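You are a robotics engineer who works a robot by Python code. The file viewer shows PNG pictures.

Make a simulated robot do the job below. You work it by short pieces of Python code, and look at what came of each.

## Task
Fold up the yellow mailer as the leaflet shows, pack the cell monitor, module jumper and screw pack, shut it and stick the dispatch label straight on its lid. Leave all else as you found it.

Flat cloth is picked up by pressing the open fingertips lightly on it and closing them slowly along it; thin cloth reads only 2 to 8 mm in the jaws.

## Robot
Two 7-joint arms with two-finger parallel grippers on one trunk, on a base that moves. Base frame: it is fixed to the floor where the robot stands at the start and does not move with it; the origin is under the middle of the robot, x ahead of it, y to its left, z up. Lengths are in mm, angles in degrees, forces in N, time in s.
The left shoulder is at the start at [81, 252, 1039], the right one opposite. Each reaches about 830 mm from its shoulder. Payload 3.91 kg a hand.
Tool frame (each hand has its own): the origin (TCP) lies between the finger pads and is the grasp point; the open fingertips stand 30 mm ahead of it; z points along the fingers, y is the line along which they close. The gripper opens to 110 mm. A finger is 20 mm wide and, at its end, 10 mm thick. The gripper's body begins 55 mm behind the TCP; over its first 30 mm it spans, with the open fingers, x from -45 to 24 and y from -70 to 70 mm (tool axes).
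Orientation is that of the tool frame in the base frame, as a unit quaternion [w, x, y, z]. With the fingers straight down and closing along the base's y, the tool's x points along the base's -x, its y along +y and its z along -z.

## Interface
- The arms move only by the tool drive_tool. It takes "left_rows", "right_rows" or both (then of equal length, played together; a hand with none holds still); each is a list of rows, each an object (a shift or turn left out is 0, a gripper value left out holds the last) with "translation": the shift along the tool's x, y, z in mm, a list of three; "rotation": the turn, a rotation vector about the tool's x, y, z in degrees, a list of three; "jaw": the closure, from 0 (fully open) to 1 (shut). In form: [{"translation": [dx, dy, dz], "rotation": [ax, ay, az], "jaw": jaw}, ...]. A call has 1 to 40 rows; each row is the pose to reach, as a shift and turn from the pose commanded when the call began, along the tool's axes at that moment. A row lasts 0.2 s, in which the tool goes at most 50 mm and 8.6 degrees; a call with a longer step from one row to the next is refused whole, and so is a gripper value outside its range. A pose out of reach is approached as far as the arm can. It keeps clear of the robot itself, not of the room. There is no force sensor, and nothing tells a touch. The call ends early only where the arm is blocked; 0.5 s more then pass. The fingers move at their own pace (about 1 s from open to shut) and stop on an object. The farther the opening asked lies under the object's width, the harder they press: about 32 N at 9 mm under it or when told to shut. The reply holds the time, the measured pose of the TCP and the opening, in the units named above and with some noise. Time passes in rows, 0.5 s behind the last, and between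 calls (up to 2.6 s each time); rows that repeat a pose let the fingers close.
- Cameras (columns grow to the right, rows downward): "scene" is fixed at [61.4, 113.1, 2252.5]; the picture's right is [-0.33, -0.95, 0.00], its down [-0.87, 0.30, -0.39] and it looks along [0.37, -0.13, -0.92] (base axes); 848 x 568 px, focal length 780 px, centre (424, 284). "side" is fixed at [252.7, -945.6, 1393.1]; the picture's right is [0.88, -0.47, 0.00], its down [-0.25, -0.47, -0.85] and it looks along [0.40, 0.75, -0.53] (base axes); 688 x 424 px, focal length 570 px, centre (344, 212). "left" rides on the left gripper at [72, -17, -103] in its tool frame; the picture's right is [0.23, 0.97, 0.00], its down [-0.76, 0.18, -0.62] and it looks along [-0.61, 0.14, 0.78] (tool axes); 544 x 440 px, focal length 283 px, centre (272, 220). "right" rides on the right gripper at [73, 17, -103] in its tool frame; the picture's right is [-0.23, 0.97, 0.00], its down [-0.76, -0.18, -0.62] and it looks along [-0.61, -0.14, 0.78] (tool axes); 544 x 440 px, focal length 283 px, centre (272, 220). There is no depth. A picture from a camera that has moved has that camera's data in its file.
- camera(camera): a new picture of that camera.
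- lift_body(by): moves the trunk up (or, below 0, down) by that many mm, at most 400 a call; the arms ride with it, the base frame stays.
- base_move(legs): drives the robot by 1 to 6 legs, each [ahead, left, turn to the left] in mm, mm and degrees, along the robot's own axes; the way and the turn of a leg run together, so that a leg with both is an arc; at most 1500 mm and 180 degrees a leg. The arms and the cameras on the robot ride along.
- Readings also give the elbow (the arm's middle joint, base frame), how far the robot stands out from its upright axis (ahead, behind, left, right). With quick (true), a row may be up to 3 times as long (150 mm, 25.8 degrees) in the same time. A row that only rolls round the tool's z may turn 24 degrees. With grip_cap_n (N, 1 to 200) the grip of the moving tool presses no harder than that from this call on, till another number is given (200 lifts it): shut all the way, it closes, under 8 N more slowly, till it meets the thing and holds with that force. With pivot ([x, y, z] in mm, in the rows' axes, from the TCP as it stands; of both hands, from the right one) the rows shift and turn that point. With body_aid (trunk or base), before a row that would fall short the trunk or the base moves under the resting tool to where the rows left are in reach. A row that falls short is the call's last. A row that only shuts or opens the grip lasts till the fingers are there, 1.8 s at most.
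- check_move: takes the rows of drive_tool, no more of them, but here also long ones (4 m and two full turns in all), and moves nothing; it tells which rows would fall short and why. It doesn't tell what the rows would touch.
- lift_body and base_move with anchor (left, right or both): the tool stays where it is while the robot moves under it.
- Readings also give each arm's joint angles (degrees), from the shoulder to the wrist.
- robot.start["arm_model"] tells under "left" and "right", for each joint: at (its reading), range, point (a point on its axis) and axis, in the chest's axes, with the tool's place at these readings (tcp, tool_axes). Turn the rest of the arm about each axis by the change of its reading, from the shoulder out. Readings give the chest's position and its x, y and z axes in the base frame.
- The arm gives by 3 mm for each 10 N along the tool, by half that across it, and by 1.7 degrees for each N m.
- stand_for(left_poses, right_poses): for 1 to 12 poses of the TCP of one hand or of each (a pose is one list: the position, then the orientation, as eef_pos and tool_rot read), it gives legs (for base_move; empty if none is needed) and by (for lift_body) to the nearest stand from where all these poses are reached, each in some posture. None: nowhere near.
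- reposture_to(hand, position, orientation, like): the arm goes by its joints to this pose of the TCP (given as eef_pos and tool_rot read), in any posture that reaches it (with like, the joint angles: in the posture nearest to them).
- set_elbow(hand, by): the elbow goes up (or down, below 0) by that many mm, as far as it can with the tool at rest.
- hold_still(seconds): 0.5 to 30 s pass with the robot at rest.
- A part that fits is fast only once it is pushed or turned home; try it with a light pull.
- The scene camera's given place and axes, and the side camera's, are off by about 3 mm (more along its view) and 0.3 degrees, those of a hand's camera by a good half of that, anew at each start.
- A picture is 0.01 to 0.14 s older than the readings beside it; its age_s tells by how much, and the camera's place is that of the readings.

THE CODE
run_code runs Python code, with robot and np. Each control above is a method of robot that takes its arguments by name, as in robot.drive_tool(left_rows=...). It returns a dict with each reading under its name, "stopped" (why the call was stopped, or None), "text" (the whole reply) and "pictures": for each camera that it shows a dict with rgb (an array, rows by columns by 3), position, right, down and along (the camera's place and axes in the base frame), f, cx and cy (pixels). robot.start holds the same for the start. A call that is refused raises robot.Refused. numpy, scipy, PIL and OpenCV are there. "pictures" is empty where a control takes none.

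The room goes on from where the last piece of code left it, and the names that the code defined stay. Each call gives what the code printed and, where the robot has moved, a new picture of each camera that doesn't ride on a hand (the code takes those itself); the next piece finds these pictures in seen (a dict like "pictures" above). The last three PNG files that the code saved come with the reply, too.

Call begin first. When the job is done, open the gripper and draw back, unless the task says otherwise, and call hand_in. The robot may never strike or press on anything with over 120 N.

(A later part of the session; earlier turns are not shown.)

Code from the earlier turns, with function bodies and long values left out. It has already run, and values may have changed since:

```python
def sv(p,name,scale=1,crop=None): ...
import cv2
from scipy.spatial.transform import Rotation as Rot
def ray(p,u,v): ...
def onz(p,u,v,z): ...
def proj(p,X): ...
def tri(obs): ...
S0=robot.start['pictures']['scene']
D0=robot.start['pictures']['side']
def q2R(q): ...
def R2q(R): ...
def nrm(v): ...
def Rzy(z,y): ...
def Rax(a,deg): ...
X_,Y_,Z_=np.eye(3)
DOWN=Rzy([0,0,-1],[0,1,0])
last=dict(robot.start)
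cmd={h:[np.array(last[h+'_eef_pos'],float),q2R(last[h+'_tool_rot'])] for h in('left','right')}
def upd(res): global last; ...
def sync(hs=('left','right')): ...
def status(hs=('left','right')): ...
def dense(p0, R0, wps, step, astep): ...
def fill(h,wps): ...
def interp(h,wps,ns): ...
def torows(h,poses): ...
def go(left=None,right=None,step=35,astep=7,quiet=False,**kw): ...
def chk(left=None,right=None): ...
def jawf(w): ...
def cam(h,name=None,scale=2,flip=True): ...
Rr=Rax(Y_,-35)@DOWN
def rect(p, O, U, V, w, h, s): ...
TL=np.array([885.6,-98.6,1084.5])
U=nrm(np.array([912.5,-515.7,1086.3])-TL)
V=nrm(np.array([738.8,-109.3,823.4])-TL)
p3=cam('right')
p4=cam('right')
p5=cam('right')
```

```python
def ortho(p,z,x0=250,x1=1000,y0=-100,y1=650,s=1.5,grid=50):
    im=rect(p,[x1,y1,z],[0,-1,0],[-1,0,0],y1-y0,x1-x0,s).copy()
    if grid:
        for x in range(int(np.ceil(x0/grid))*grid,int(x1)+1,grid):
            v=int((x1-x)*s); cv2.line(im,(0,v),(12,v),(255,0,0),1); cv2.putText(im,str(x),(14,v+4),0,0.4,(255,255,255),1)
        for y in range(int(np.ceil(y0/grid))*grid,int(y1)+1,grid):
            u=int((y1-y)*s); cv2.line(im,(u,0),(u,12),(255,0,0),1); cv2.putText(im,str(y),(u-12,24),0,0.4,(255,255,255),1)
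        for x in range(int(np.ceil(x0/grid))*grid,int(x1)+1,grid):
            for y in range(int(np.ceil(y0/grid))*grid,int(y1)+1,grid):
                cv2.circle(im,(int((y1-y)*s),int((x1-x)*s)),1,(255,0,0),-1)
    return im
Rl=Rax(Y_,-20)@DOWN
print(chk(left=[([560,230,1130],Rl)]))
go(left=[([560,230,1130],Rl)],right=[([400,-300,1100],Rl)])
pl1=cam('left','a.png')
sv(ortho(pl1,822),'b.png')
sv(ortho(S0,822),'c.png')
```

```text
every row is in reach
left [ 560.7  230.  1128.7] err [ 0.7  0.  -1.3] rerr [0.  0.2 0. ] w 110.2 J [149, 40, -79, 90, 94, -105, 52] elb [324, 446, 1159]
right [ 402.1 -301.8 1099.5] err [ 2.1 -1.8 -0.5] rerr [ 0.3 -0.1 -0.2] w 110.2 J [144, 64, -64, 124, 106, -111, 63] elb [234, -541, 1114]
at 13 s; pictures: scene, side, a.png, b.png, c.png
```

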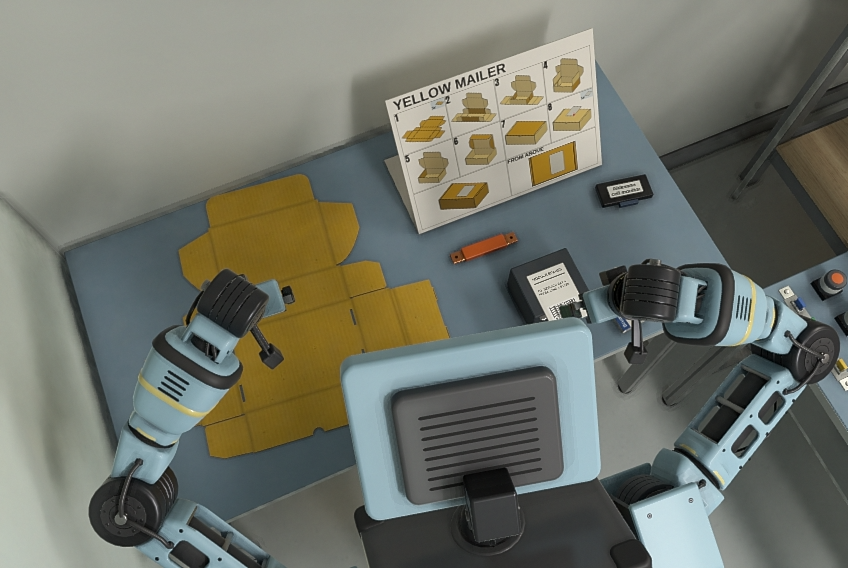

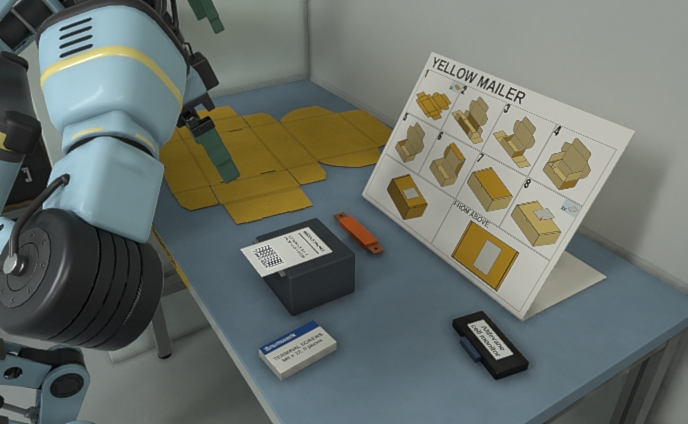

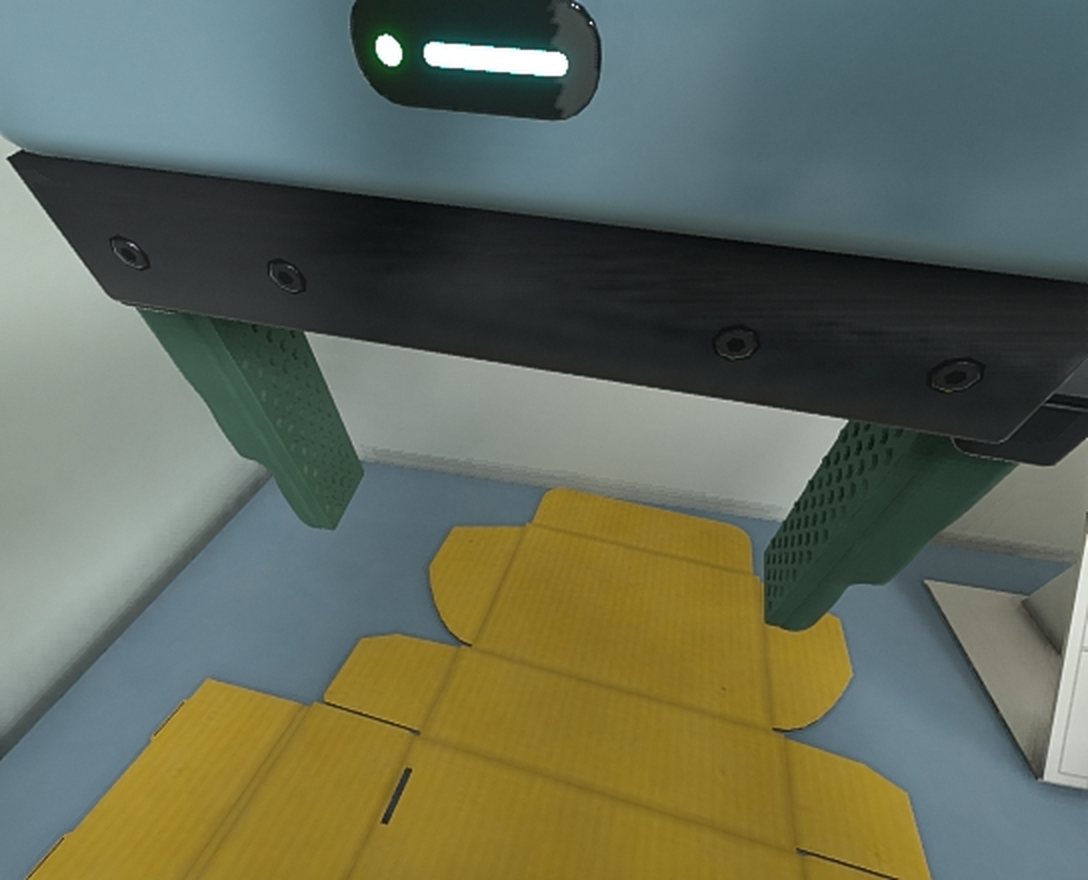

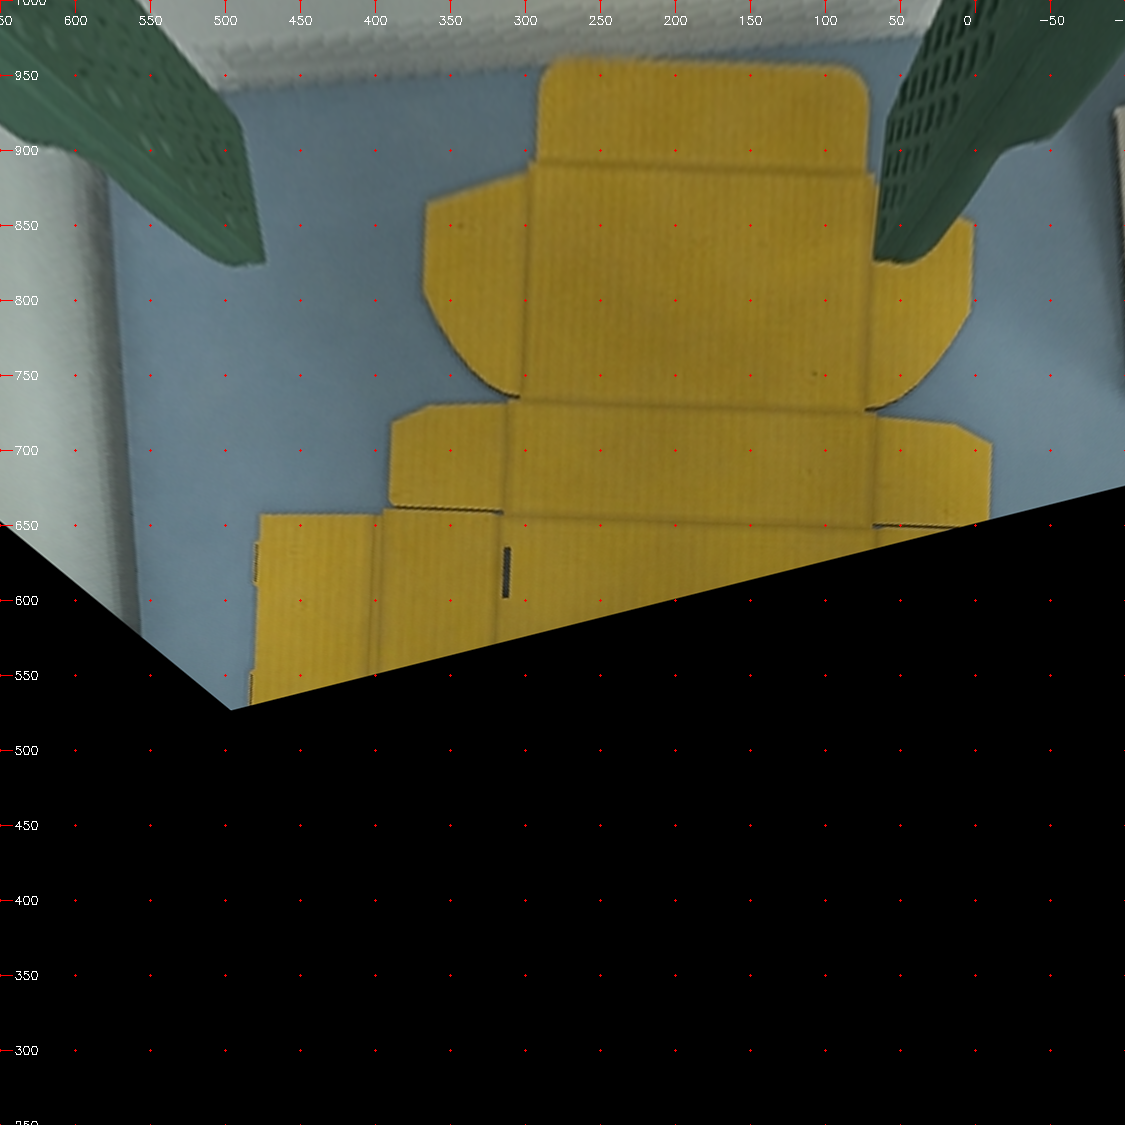

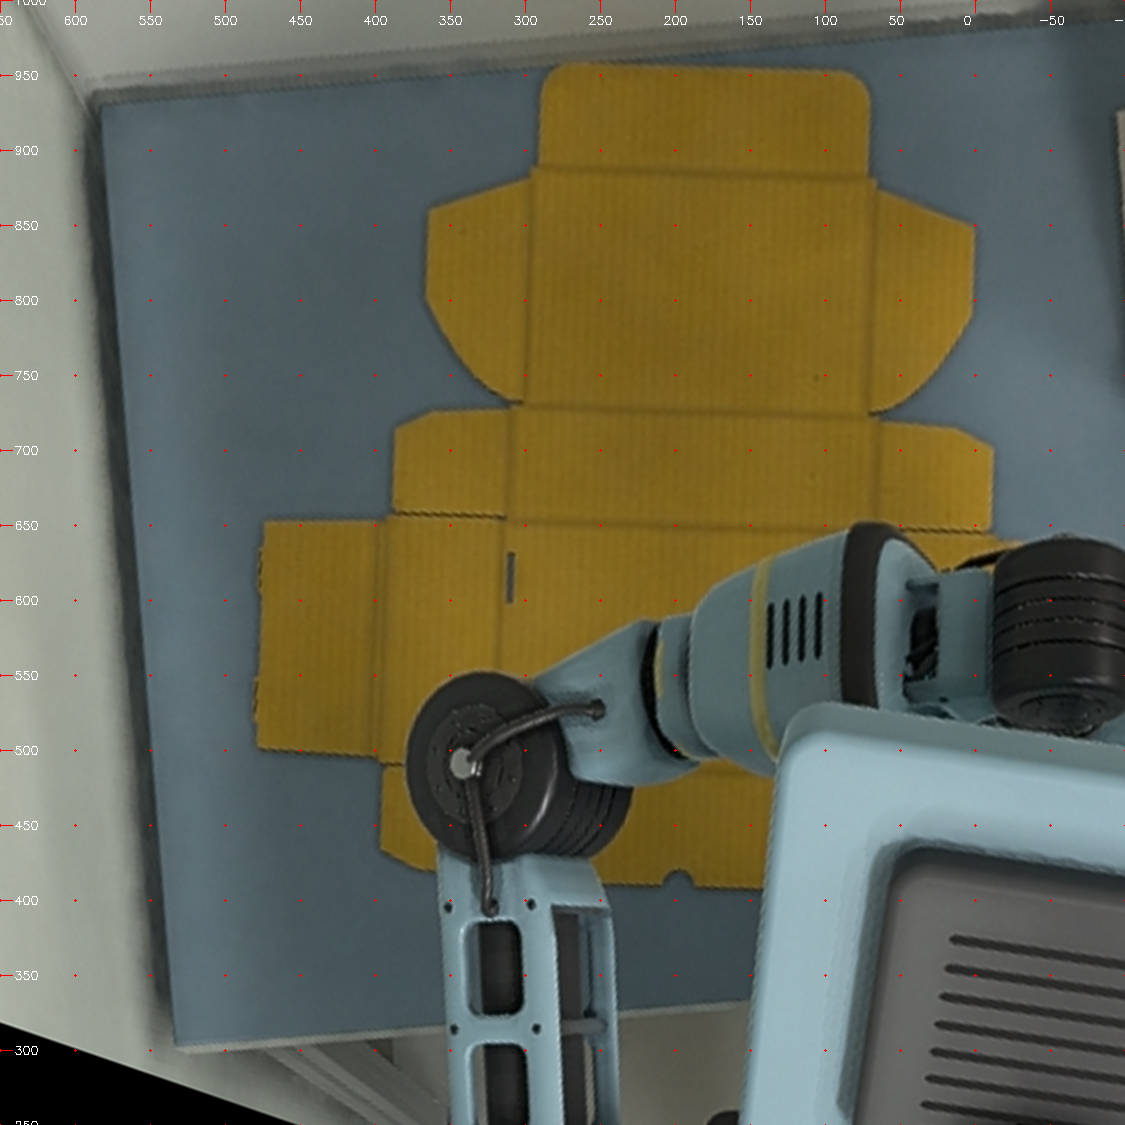

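```python
print(chk(left=[([450,200,1000],DOWN)]))
go(left=[([450,200,1020],DOWN)])
pl2=cam('left','a.png')
sv(ortho(pl2,822,300,750,-120,520,2),'b.png')
```

```text
every row is in reach
left [ 447.2  198.5 1018.8] err [-2.8 -1.5 -1.2] rerr [ 0.1 -0.1  0.2] w 110.2 J [141, 45, -80, 112, 110, -105, 71] elb [325, 466, 1118]
at 15 s; pictures: scene, side, a.png, b.png
```

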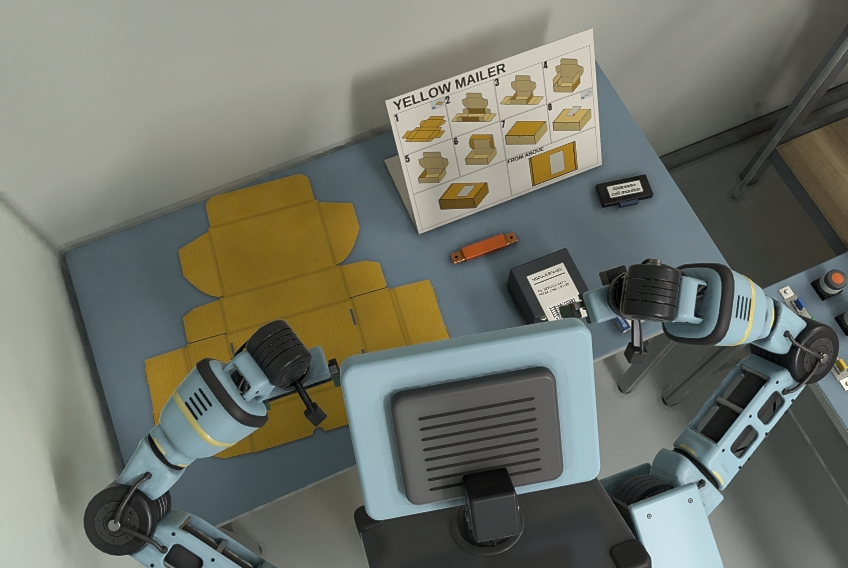

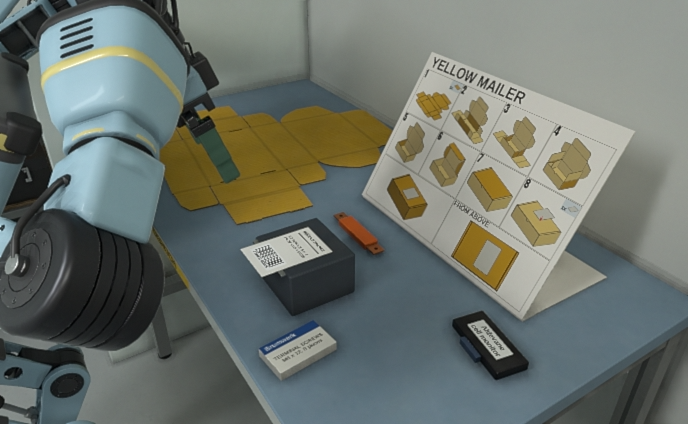

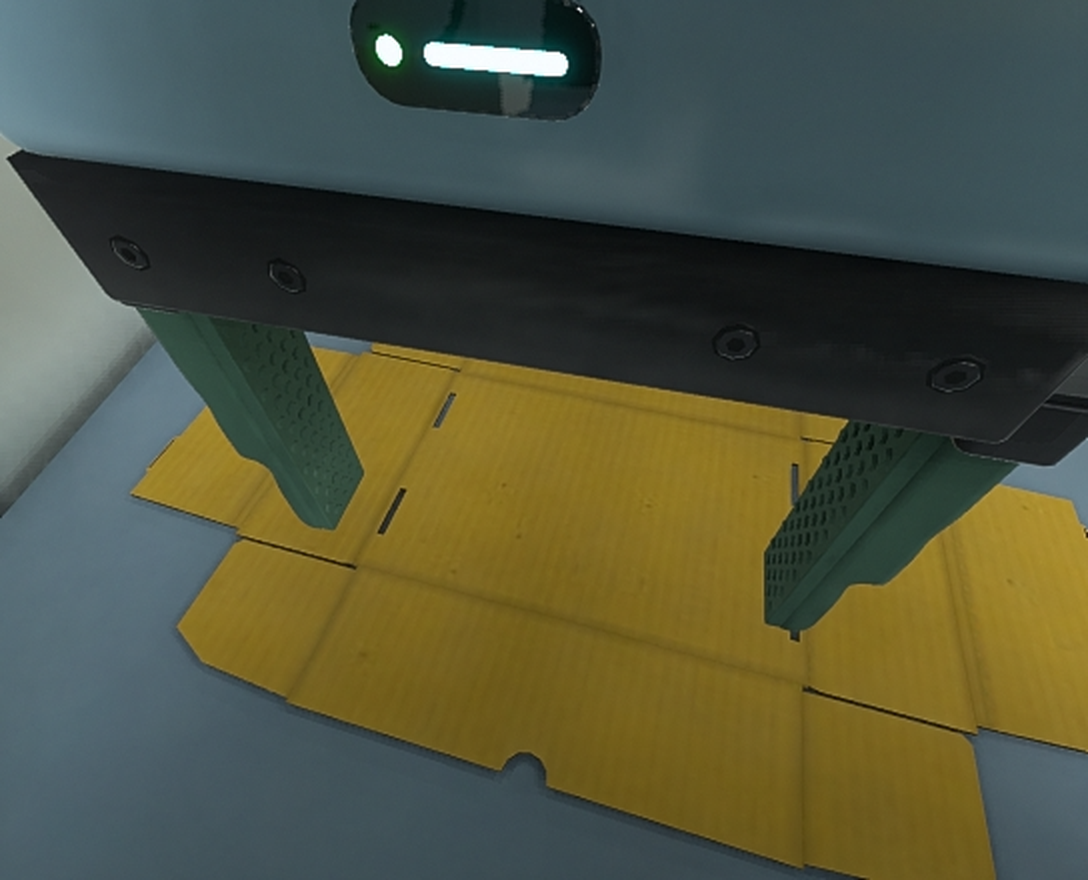

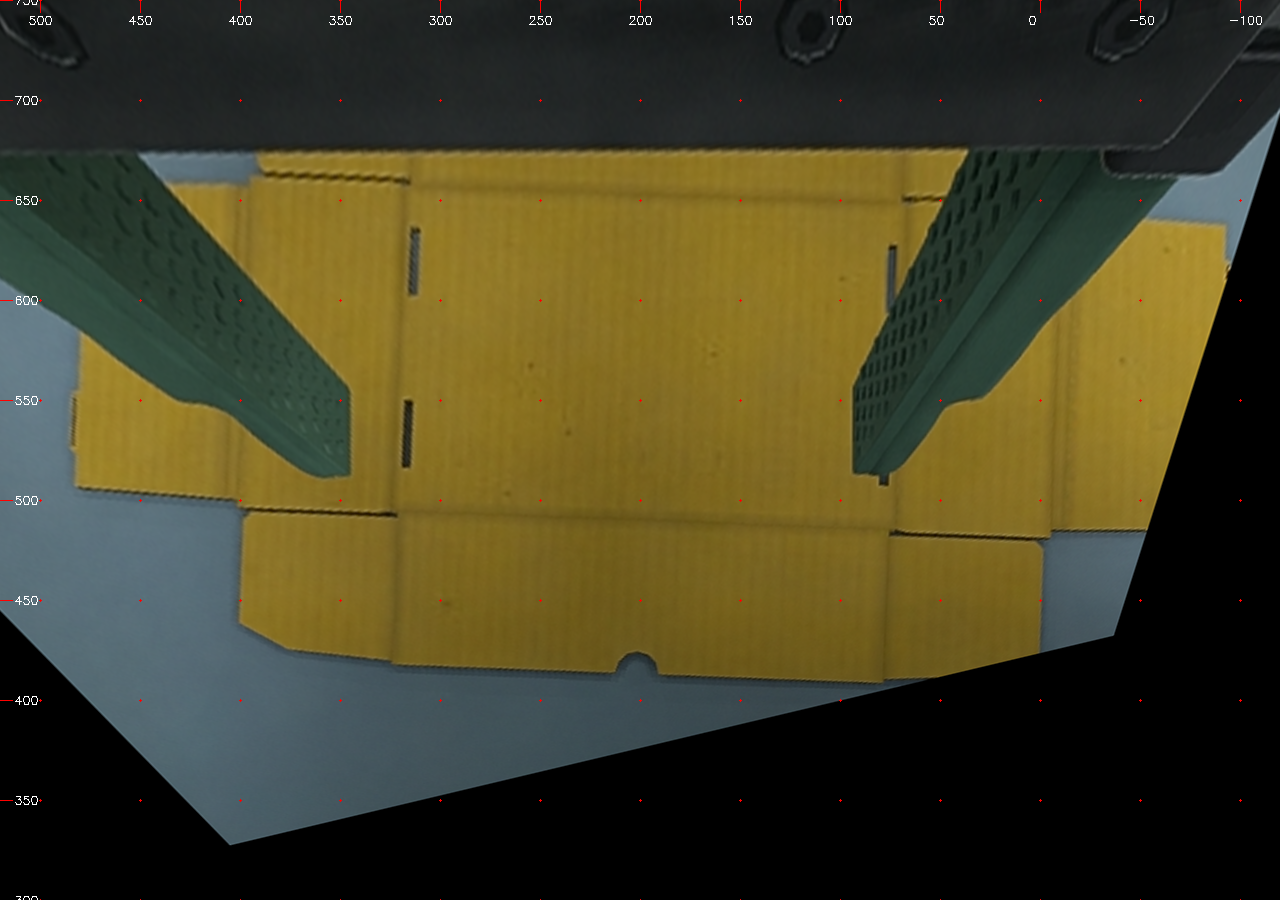

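```python
print(last['stands out'])
D=seen['side']
print(onz(D,110,360,0),onz(D,135,357,0))
print(tri([(S0,60,247),(D0,310,78)]))
print('table corners',onz(S0,64,252,820),onz(S0,151,553,820),onz(S0,745,294,820))
# low look with left hand
Rl=Rax(Y_,-45)@DOWN
print(chk(left=[([400,150,900],Rl)]))
sv(D,'d.png',2)
```

```text
[495.0, 316.0, 535.0, 614.0]
[198.5 573.2   0. ] [272.9 548.4   0. ]
(array([951.1, 591. , 816.6]), [2.4, 2.4])
table corners [932.4 584.1 820. ] [303.6 531.8 820. ] [ 401.3 -676.1  820. ]
left hand would fall short: row 1 (row 1: joint 4 at its end (1 is at the shoulder); short by 43.0 mm and 14.0 degrees; the last pose is in reach with the trunk moved by 150.0 mm; with body_aid the robot looks for a place from which the rows are in reach)
at 15 s; pictures: scene, side, d.png
```

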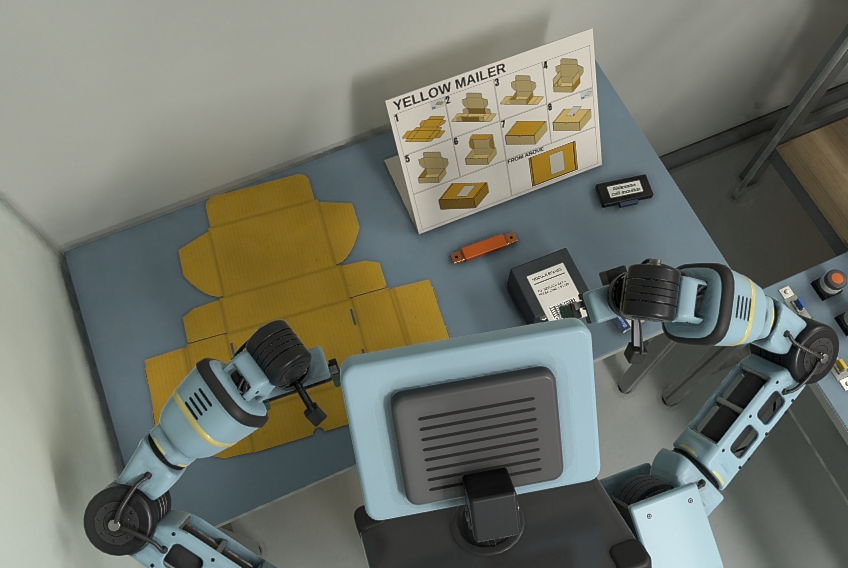

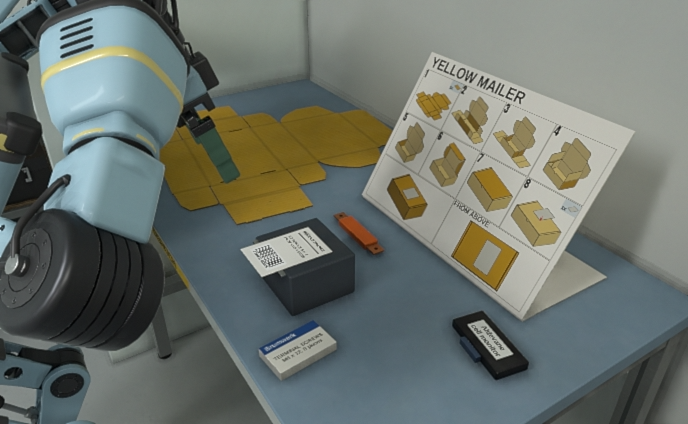

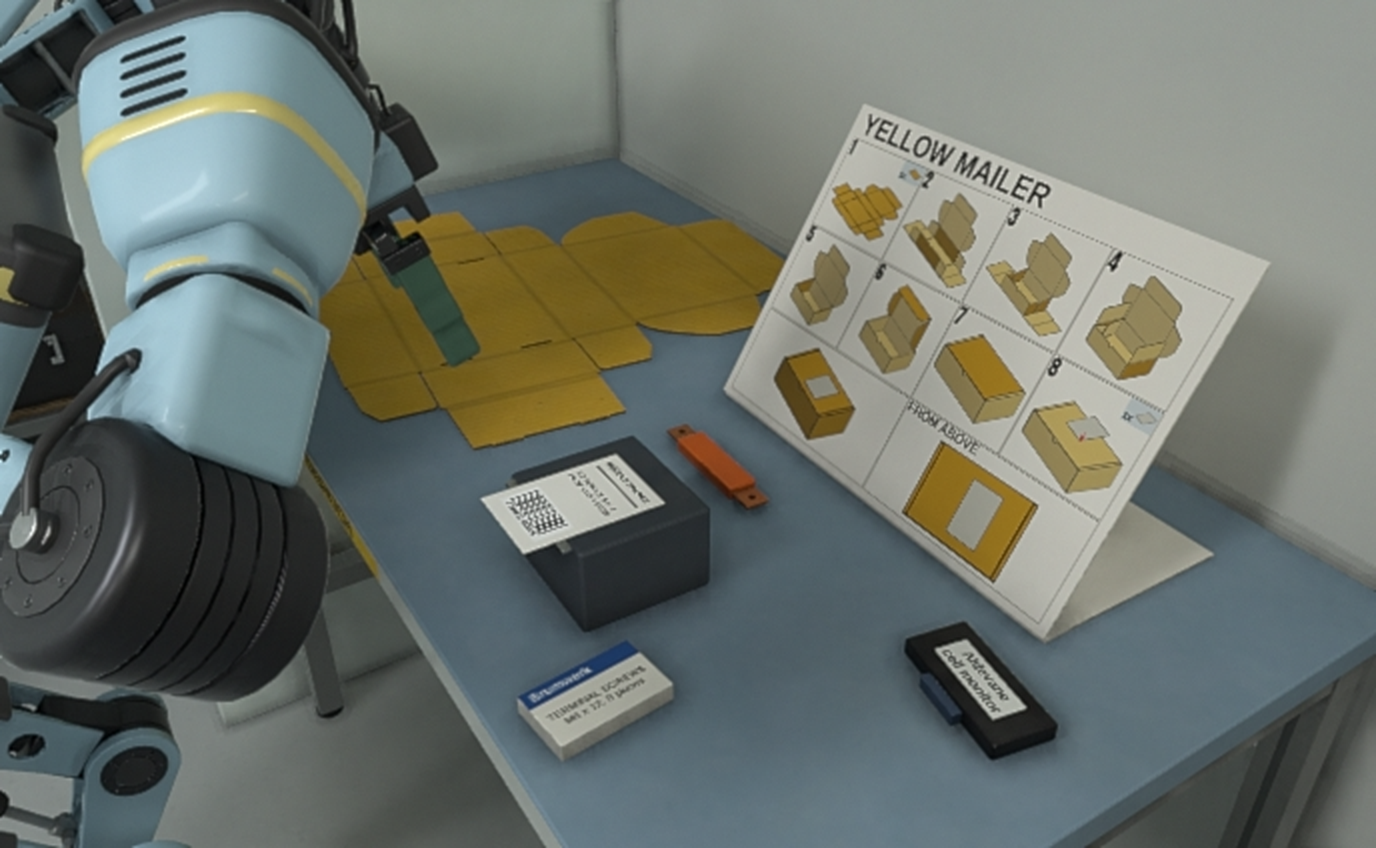

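```python
AM=robot.start['arm_model']
def chest():
    return np.array(last['chest position'],float), np.array(last['chest axes'],float).T
def fk(h,q,ch=None):
    m=AM[h]; c,C=ch or chest()
    R=np.eye(3);t=np.zeros(3);pts=[]
    for i in range(7):
        a=np.array(m['axis'][i]);p=np.array(m['point'][i])
        pts.append(c+C@(R@p+t))
        Ri=Rax(a,q[i]-m['at'][i]); t=R@(p-Ri@p)+t; R=R@Ri
    return c+C@(R@np.array(m['tcp'])+t), C@R@np.array(m['tool_axes']).T, np.array(pts)
for h in('left','right'):
    p,R,pts=fk(h,last[h+'_joint angles']); print(p,last[h+'_eef_pos'],np.degrees(Rot.from_matrix(R@q2R(last[h+'_tool_rot']).T).as_rotvec())); print(pts,last[h+'_elbow'])
print(last['chest position'],last['chest axes'])
sv(ortho(seen['scene'],822,280,1050,-720,100,1.4),'a.png')
sv(ortho(S0,822,280,1050,-720,100,1.4),'b.png')
```

```text
[ 446.5  198.6 1018.4] [447.2, 198.5, 1018.8] [-0.  -0.1 -0.1]
[[  79.3  181.8 1039. ]
 [  79.3  251.8 1039. ]
 [ 146.6  322.5 1059.6]
 [ 322.5  466.7 1118.6]
 [ 379.5  388.8 1154.1]
 [ 445.9  198.3 1208.4]
 [ 446.   198.4 1153.4]] [325.1, 465.7, 1117.7]
[ 401.5 -301.8 1099.5] [402.2, -301.6, 1099.5] [-0.1 -0.1  0.1]
[[  79.3 -182.2 1039. ]
 [  79.3 -252.2 1039. ]
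 [ 119.7 -342.2 1054.4]
 [ 232.2 -540.4 1111.1]
 [ 279.1 -475.  1175. ]
 [ 336.  -302.3 1277.8]
 [ 355.  -302.1 1226.2]] [233.3, -539.8, 1110.1]
[62.6, -0.2, 1050.1] [[0.8328, 0.0, -0.5536], [0.0, 1.0, 0.0], [0.5536, 0.0, 0.8328]]
at 15 s; pictures: a.png, b.png
```

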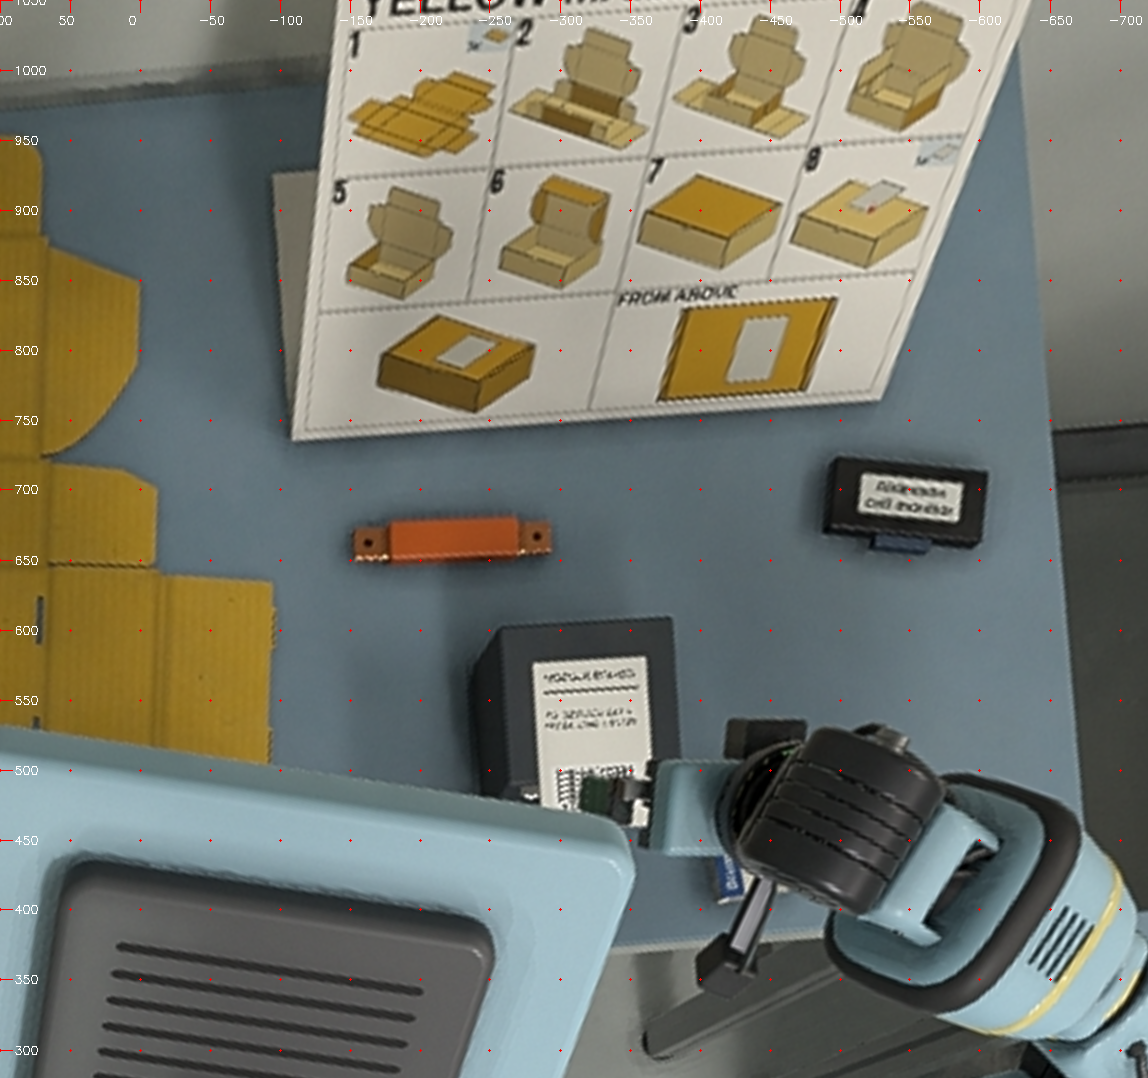

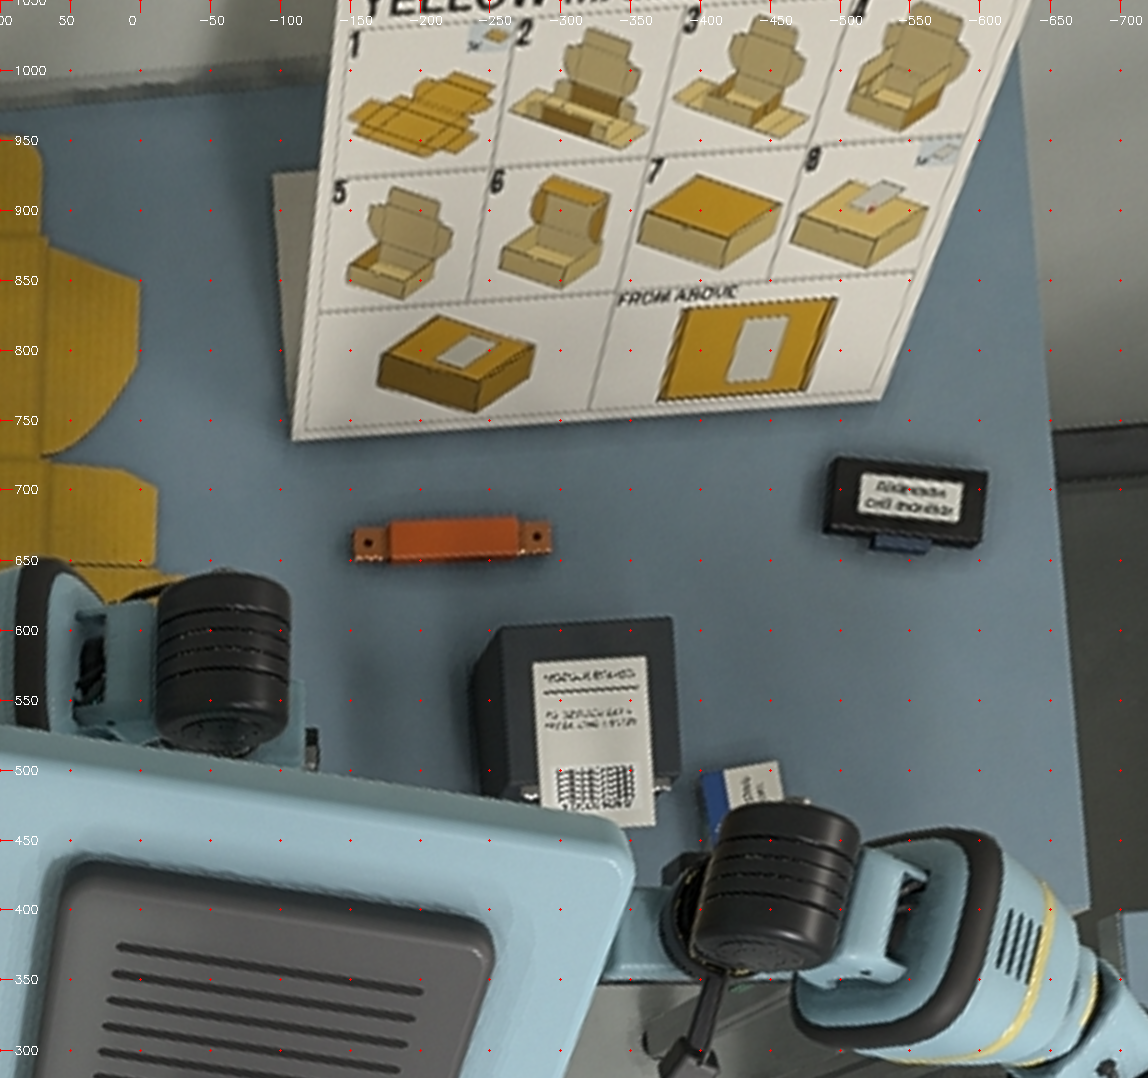

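```python
def tip(h,meas=True,d=30):
    p,R=(np.array(last[h+'_eef_pos']),q2R(last[h+'_tool_rot'])) if meas else cmd[h]
    return p+R[:,2]*d
def hold(s=0.5):
    upd(robot.hold_still(seconds=s))
go(left=[([450,100,1000],DOWN,1.0),([372,80,930],DOWN,1.0)]); print(last['stands out'])
pc=cam('left','a.png')
go(left=[([372,80,868],DOWN,1.0)],step=20); print(last['stands out'])
for z in range(862,842,-2):
    go(left=[([372,80,z],DOWN)],quiet=True)
    e=np.array(last['left_eef_pos'])-cmd['left'][0]; print(z,last['left_eef_pos'],e)
    if e[2]>2.5: break
pc2=cam('left','b.png')
go(left=[([372,80,880],DOWN)])
```

```text
left [369.2  79.9 929. ] err [-2.8 -0.1 -1. ] rerr [-0.1  0.   0.1] w 0.2 J [135, 29, -86, 126, 103, -92, 97] elb [380, 388, 1105]
[450.0, 315.0, 450.0, 615.0]
left [369.8  79.8 866.7] err [-2.2 -0.2 -1.3] rerr [-0.1  0.1  0.1] w 0.2 J [128, 29, -92, 127, 94, -88, 98] elb [382, 390, 1068]
[448.0, 315.0, 449.0, 615.0]
862 [371.0, 79.8, 860.8] [-1.  -0.2 -1.2]
860 [372.0, 79.9, 858.8] [ 0.  -0.1 -1.2]
858 [371.4, 79.8, 856.7] [-0.6 -0.2 -1.3]
856 [371.5, 80.1, 854.9] [-0.5  0.1 -1.1]
854 [371.1, 79.7, 853.0] [-0.9 -0.3 -1. ]
852 [370.8, 80.0, 851.5] [-1.2  0.  -0.5]
850 [370.1, 79.6, 849.9] [-1.9 -0.4 -0.1]
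848 [370.1, 79.6, 849.9] [-1.9 -0.4  1.9]
846 [370.0, 79.7, 849.9] [-2.  -0.3  3.9]
left [371.9  80.9 880.3] err [-0.1  0.9  0.3] rerr [0.  0.2 0.2] w 0.2 J [130, 30, -91, 127, 96, -88, 98] elb [385, 388, 1076]
at 23 s; pictures: scene, side, a.png, b.png
```

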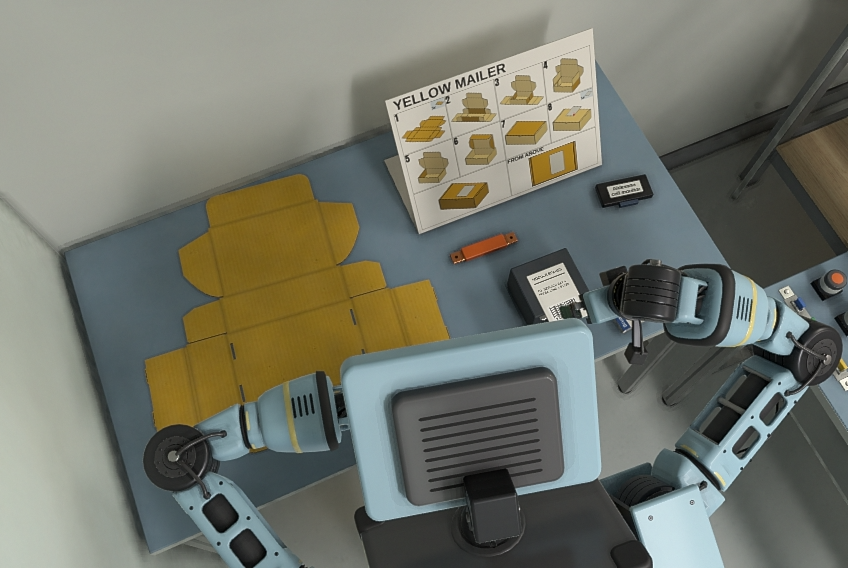

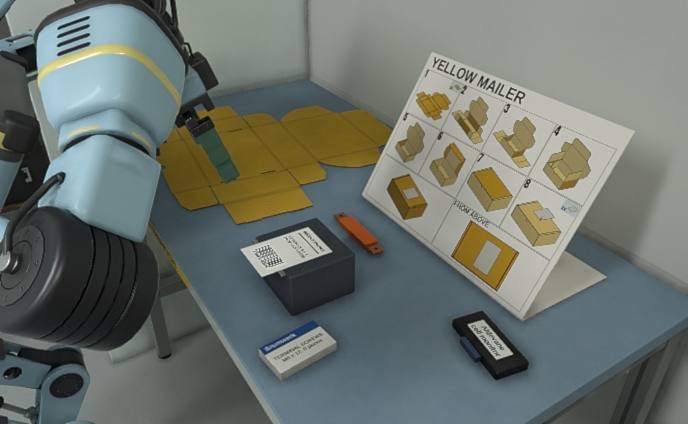

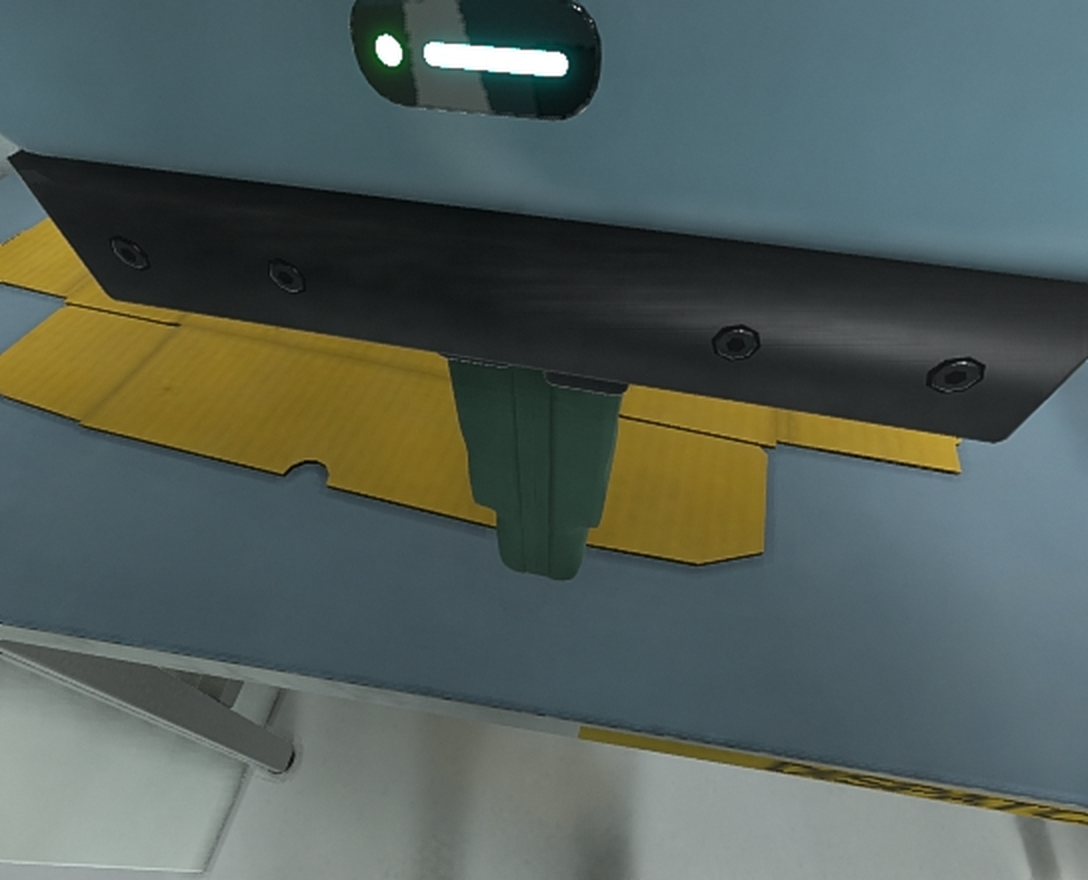

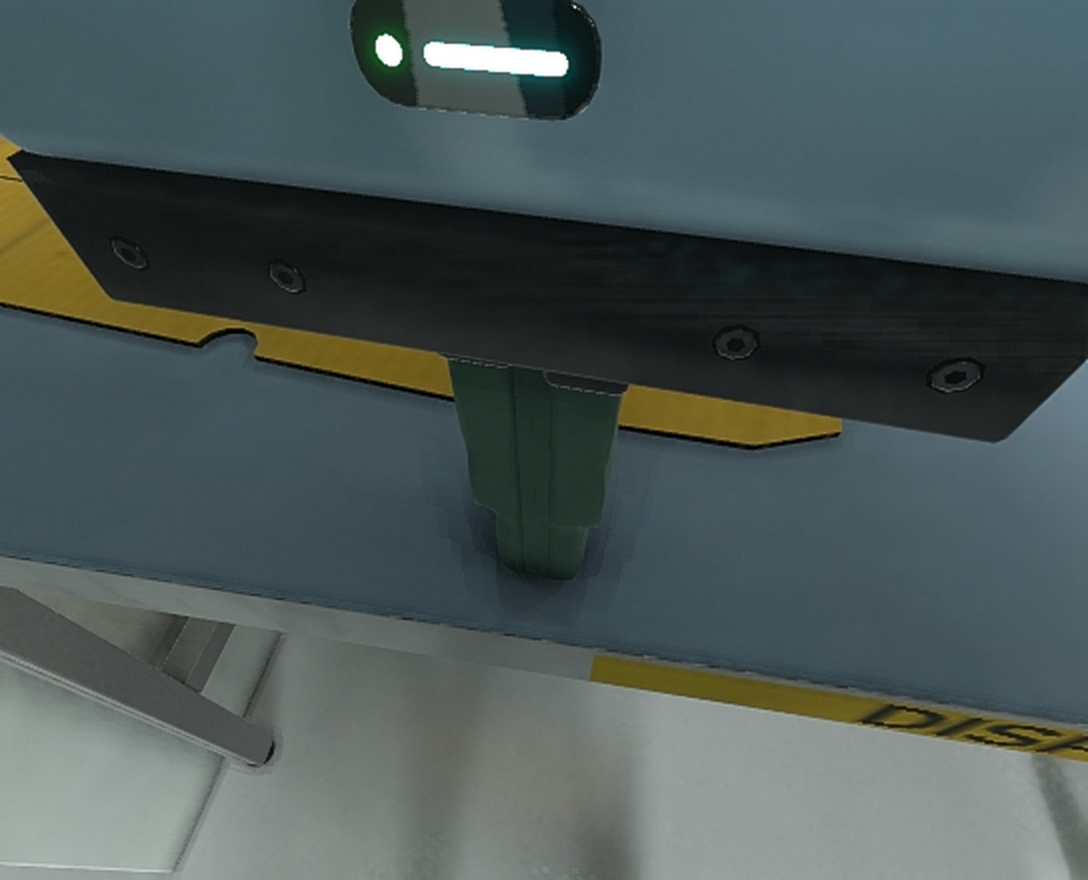

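```python
def touch(h,p,R,zs,thr=2.0,v=False):
    # p: fingertip xy ; zs fingertip heights
    for z in zs:
        P=np.array([p[0],p[1],z])-R[:,2]*30
        go(**{h:[(P,R)]},quiet=True)
        e=tip(h)-tip(h,False)
        if v: print(z,tip(h),e)
        if e[2]>thr: break
    return tip(h)
go(left=[([372,80,900],DOWN,0),([600,150,900],DOWN,0),([600,175,865],DOWN,0)]); print(last['stands out'])
touch('left',[600,175],DOWN,range(828,812,-2),2.5,True)
Rt=Rax(Z_,1.9)@DOWN
c=cmd['left'][0]
go(left=[(c+[-30,-90,0],Rt)],step=12)
c=cmd['left'][0]
go(left=[(c+[0,0,40],Rt),([470,100,1040],DOWN)])
pl3=cam('left')
sv(ortho(pl3,821.5,300,750,-220,420,2),'b.png')
```

```text
left [598.4 174.8 863.3] err [-1.6 -0.2 -1.7] rerr [0.  0.1 0.1] w 109.6 J [126, 30, -92, 81, 92, -89, 51] elb [380, 393, 1057]
[652.0, 315.0, 462.0, 615.0]
828 [597.9 175.3 827. ] [-2.1  0.3 -1. ]
826 [598.5 175.3 825.3] [-1.5  0.3 -0.7]
824 [598.3 174.5 822.4] [-1.7 -0.5 -1.6]
822 [598.4 174.5 821.9] [-1.6 -0.5 -0.1]
820 [598.6 174.4 821.9] [-1.4 -0.6  1.9]
818 [598.2 174.4 823.2] [-1.8 -0.6  5.2]
left [570.1  85.5 853.9] err [0.1 0.5 5.9] rerr [ 0.  -0.2 -0.1] w 109.2 J [125, 21, -92, 84, 92, -88, 64] elb [403, 345, 1050]
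left [ 469.3   99.3 1038.3] err [-0.7 -0.7 -1.7] rerr [ 0.1 -0.1  0.2] w 109.5 J [142, 28, -81, 100, 110, -104, 76] elb [371, 380, 1144]
at 33 s; pictures: scene, side, b.png
```

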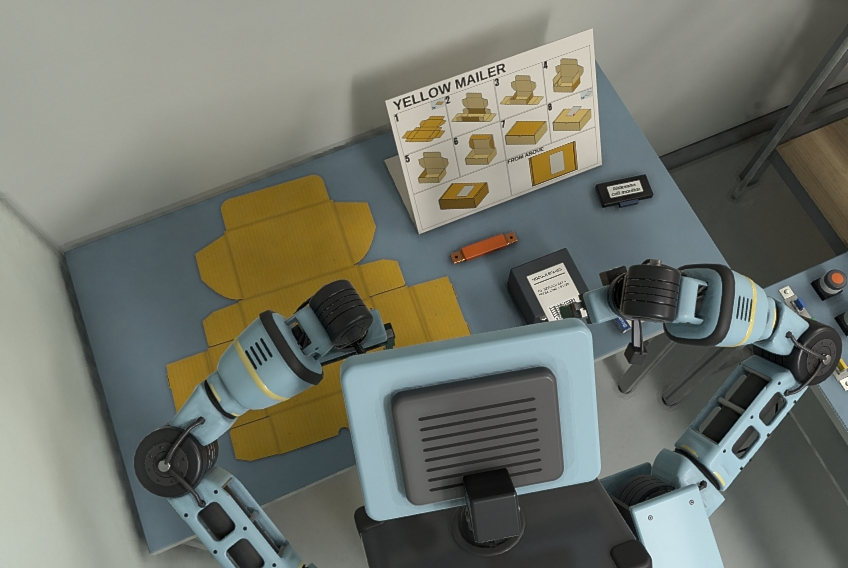

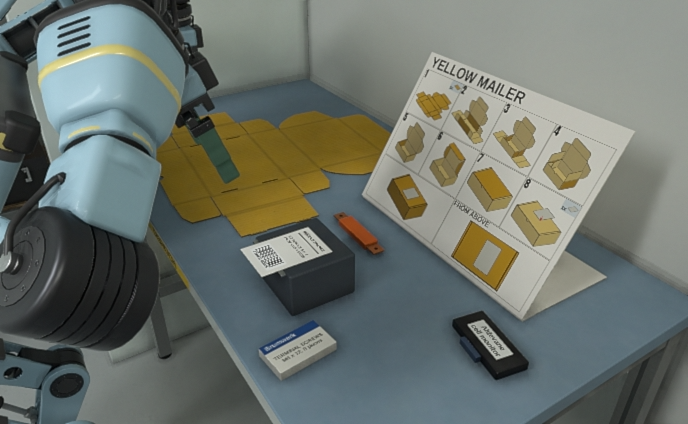

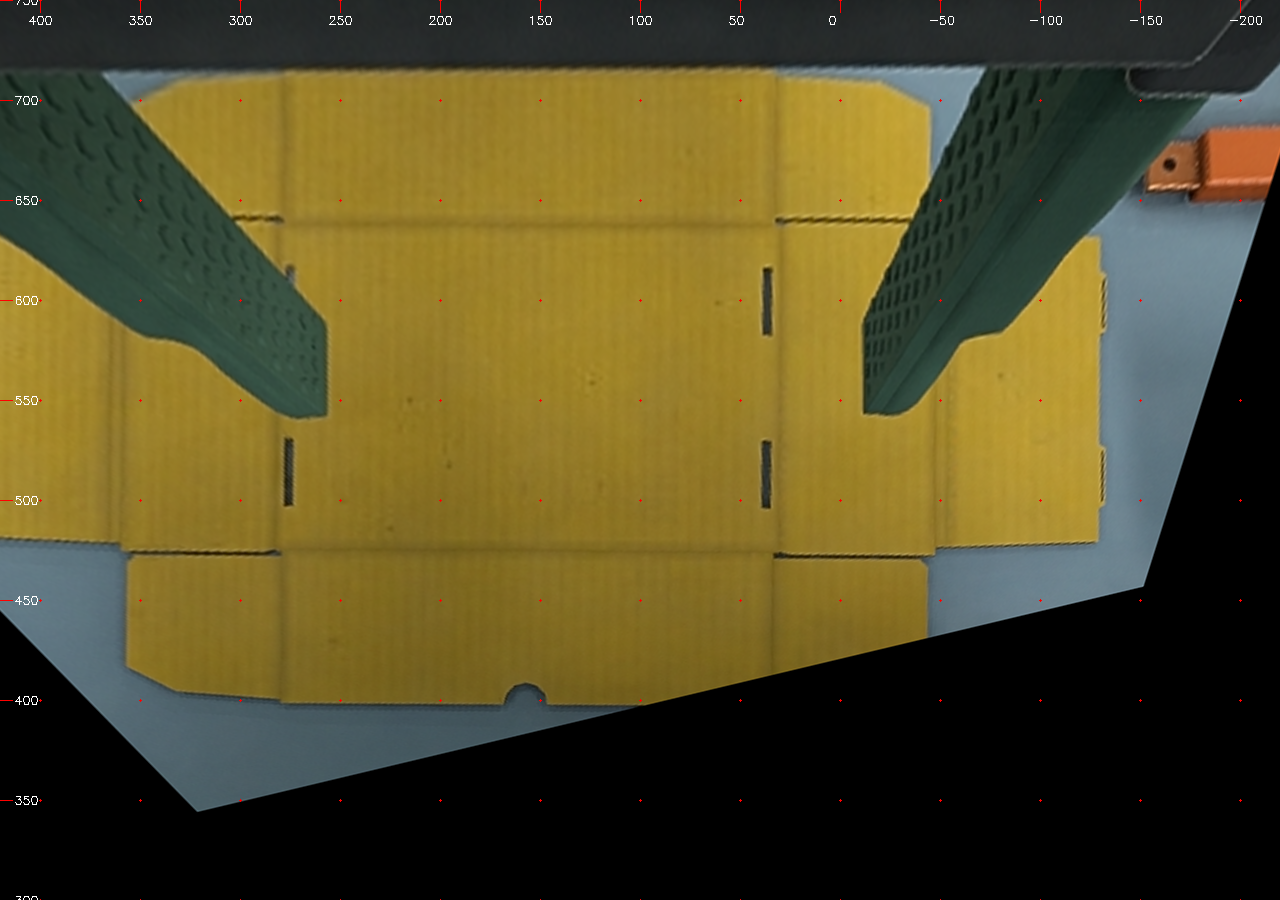

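```python
go(left=[([590,155,900],DOWN,0),([590,155,860],DOWN,0)])
for z in (826,822,820,818,816,816,816):
    go(left=[([590,155,z+30],DOWN)],quiet=True); print(z,tip('left'),last['left_gripper_width'],last['chest position'])
pa=cam('left')
for i in range(1,6):
    go(left=[([590-3*i,155-10*i,846],DOWN)],quiet=True,step=5); print(tip('left'),tip('left')-tip('left',False))
pb=cam('left')
sv(ortho(pa,821.5,450,700,-50,350,3),'a.png');sv(ortho(pb,821.5,450,700,-50,350,3),'b.png')
```

```text
left [588.5 155.6 858.8] err [-1.5  0.6 -1.2] rerr [0.1 0.  0.2] w 109.5 J [125, 29, -92, 83, 92, -89, 54] elb [386, 386, 1052]
826 [587.3 156.8 824. ] 109.5 [63.0, 0.3, 1053.4]
822 [587.9 155.4 822.7] 109.4 [62.6, 0.3, 1053.4]
820 [587.9 155.4 822.7] 109.4 [62.4, 0.3, 1053.5]
818 [588.1 155.4 822.6] 109.4 [62.0, -1.2, 1053.9]
816 [588.1 155.4 822.6] 109.4 [61.7, -1.2, 1053.9]
816 [588.1 155.4 822.6] 109.4 [61.8, -1.2, 1053.9]
816 [588.1 155.4 822.6] 109.4 [61.8, -1.2, 1053.9]
[588.  147.1 822.6] [1.  2.1 6.6]
[584.3 137.8 823.4] [0.3 2.8 7.4]
[580.5 127.7 822.8] [-0.5  2.7  6.8]
[579.  116.4 821.6] [1.  1.4 5.6]
[575.7 107.3 824. ] [0.7 2.3 8. ]
at 43 s; pictures: scene, side, a.png, b.png
```

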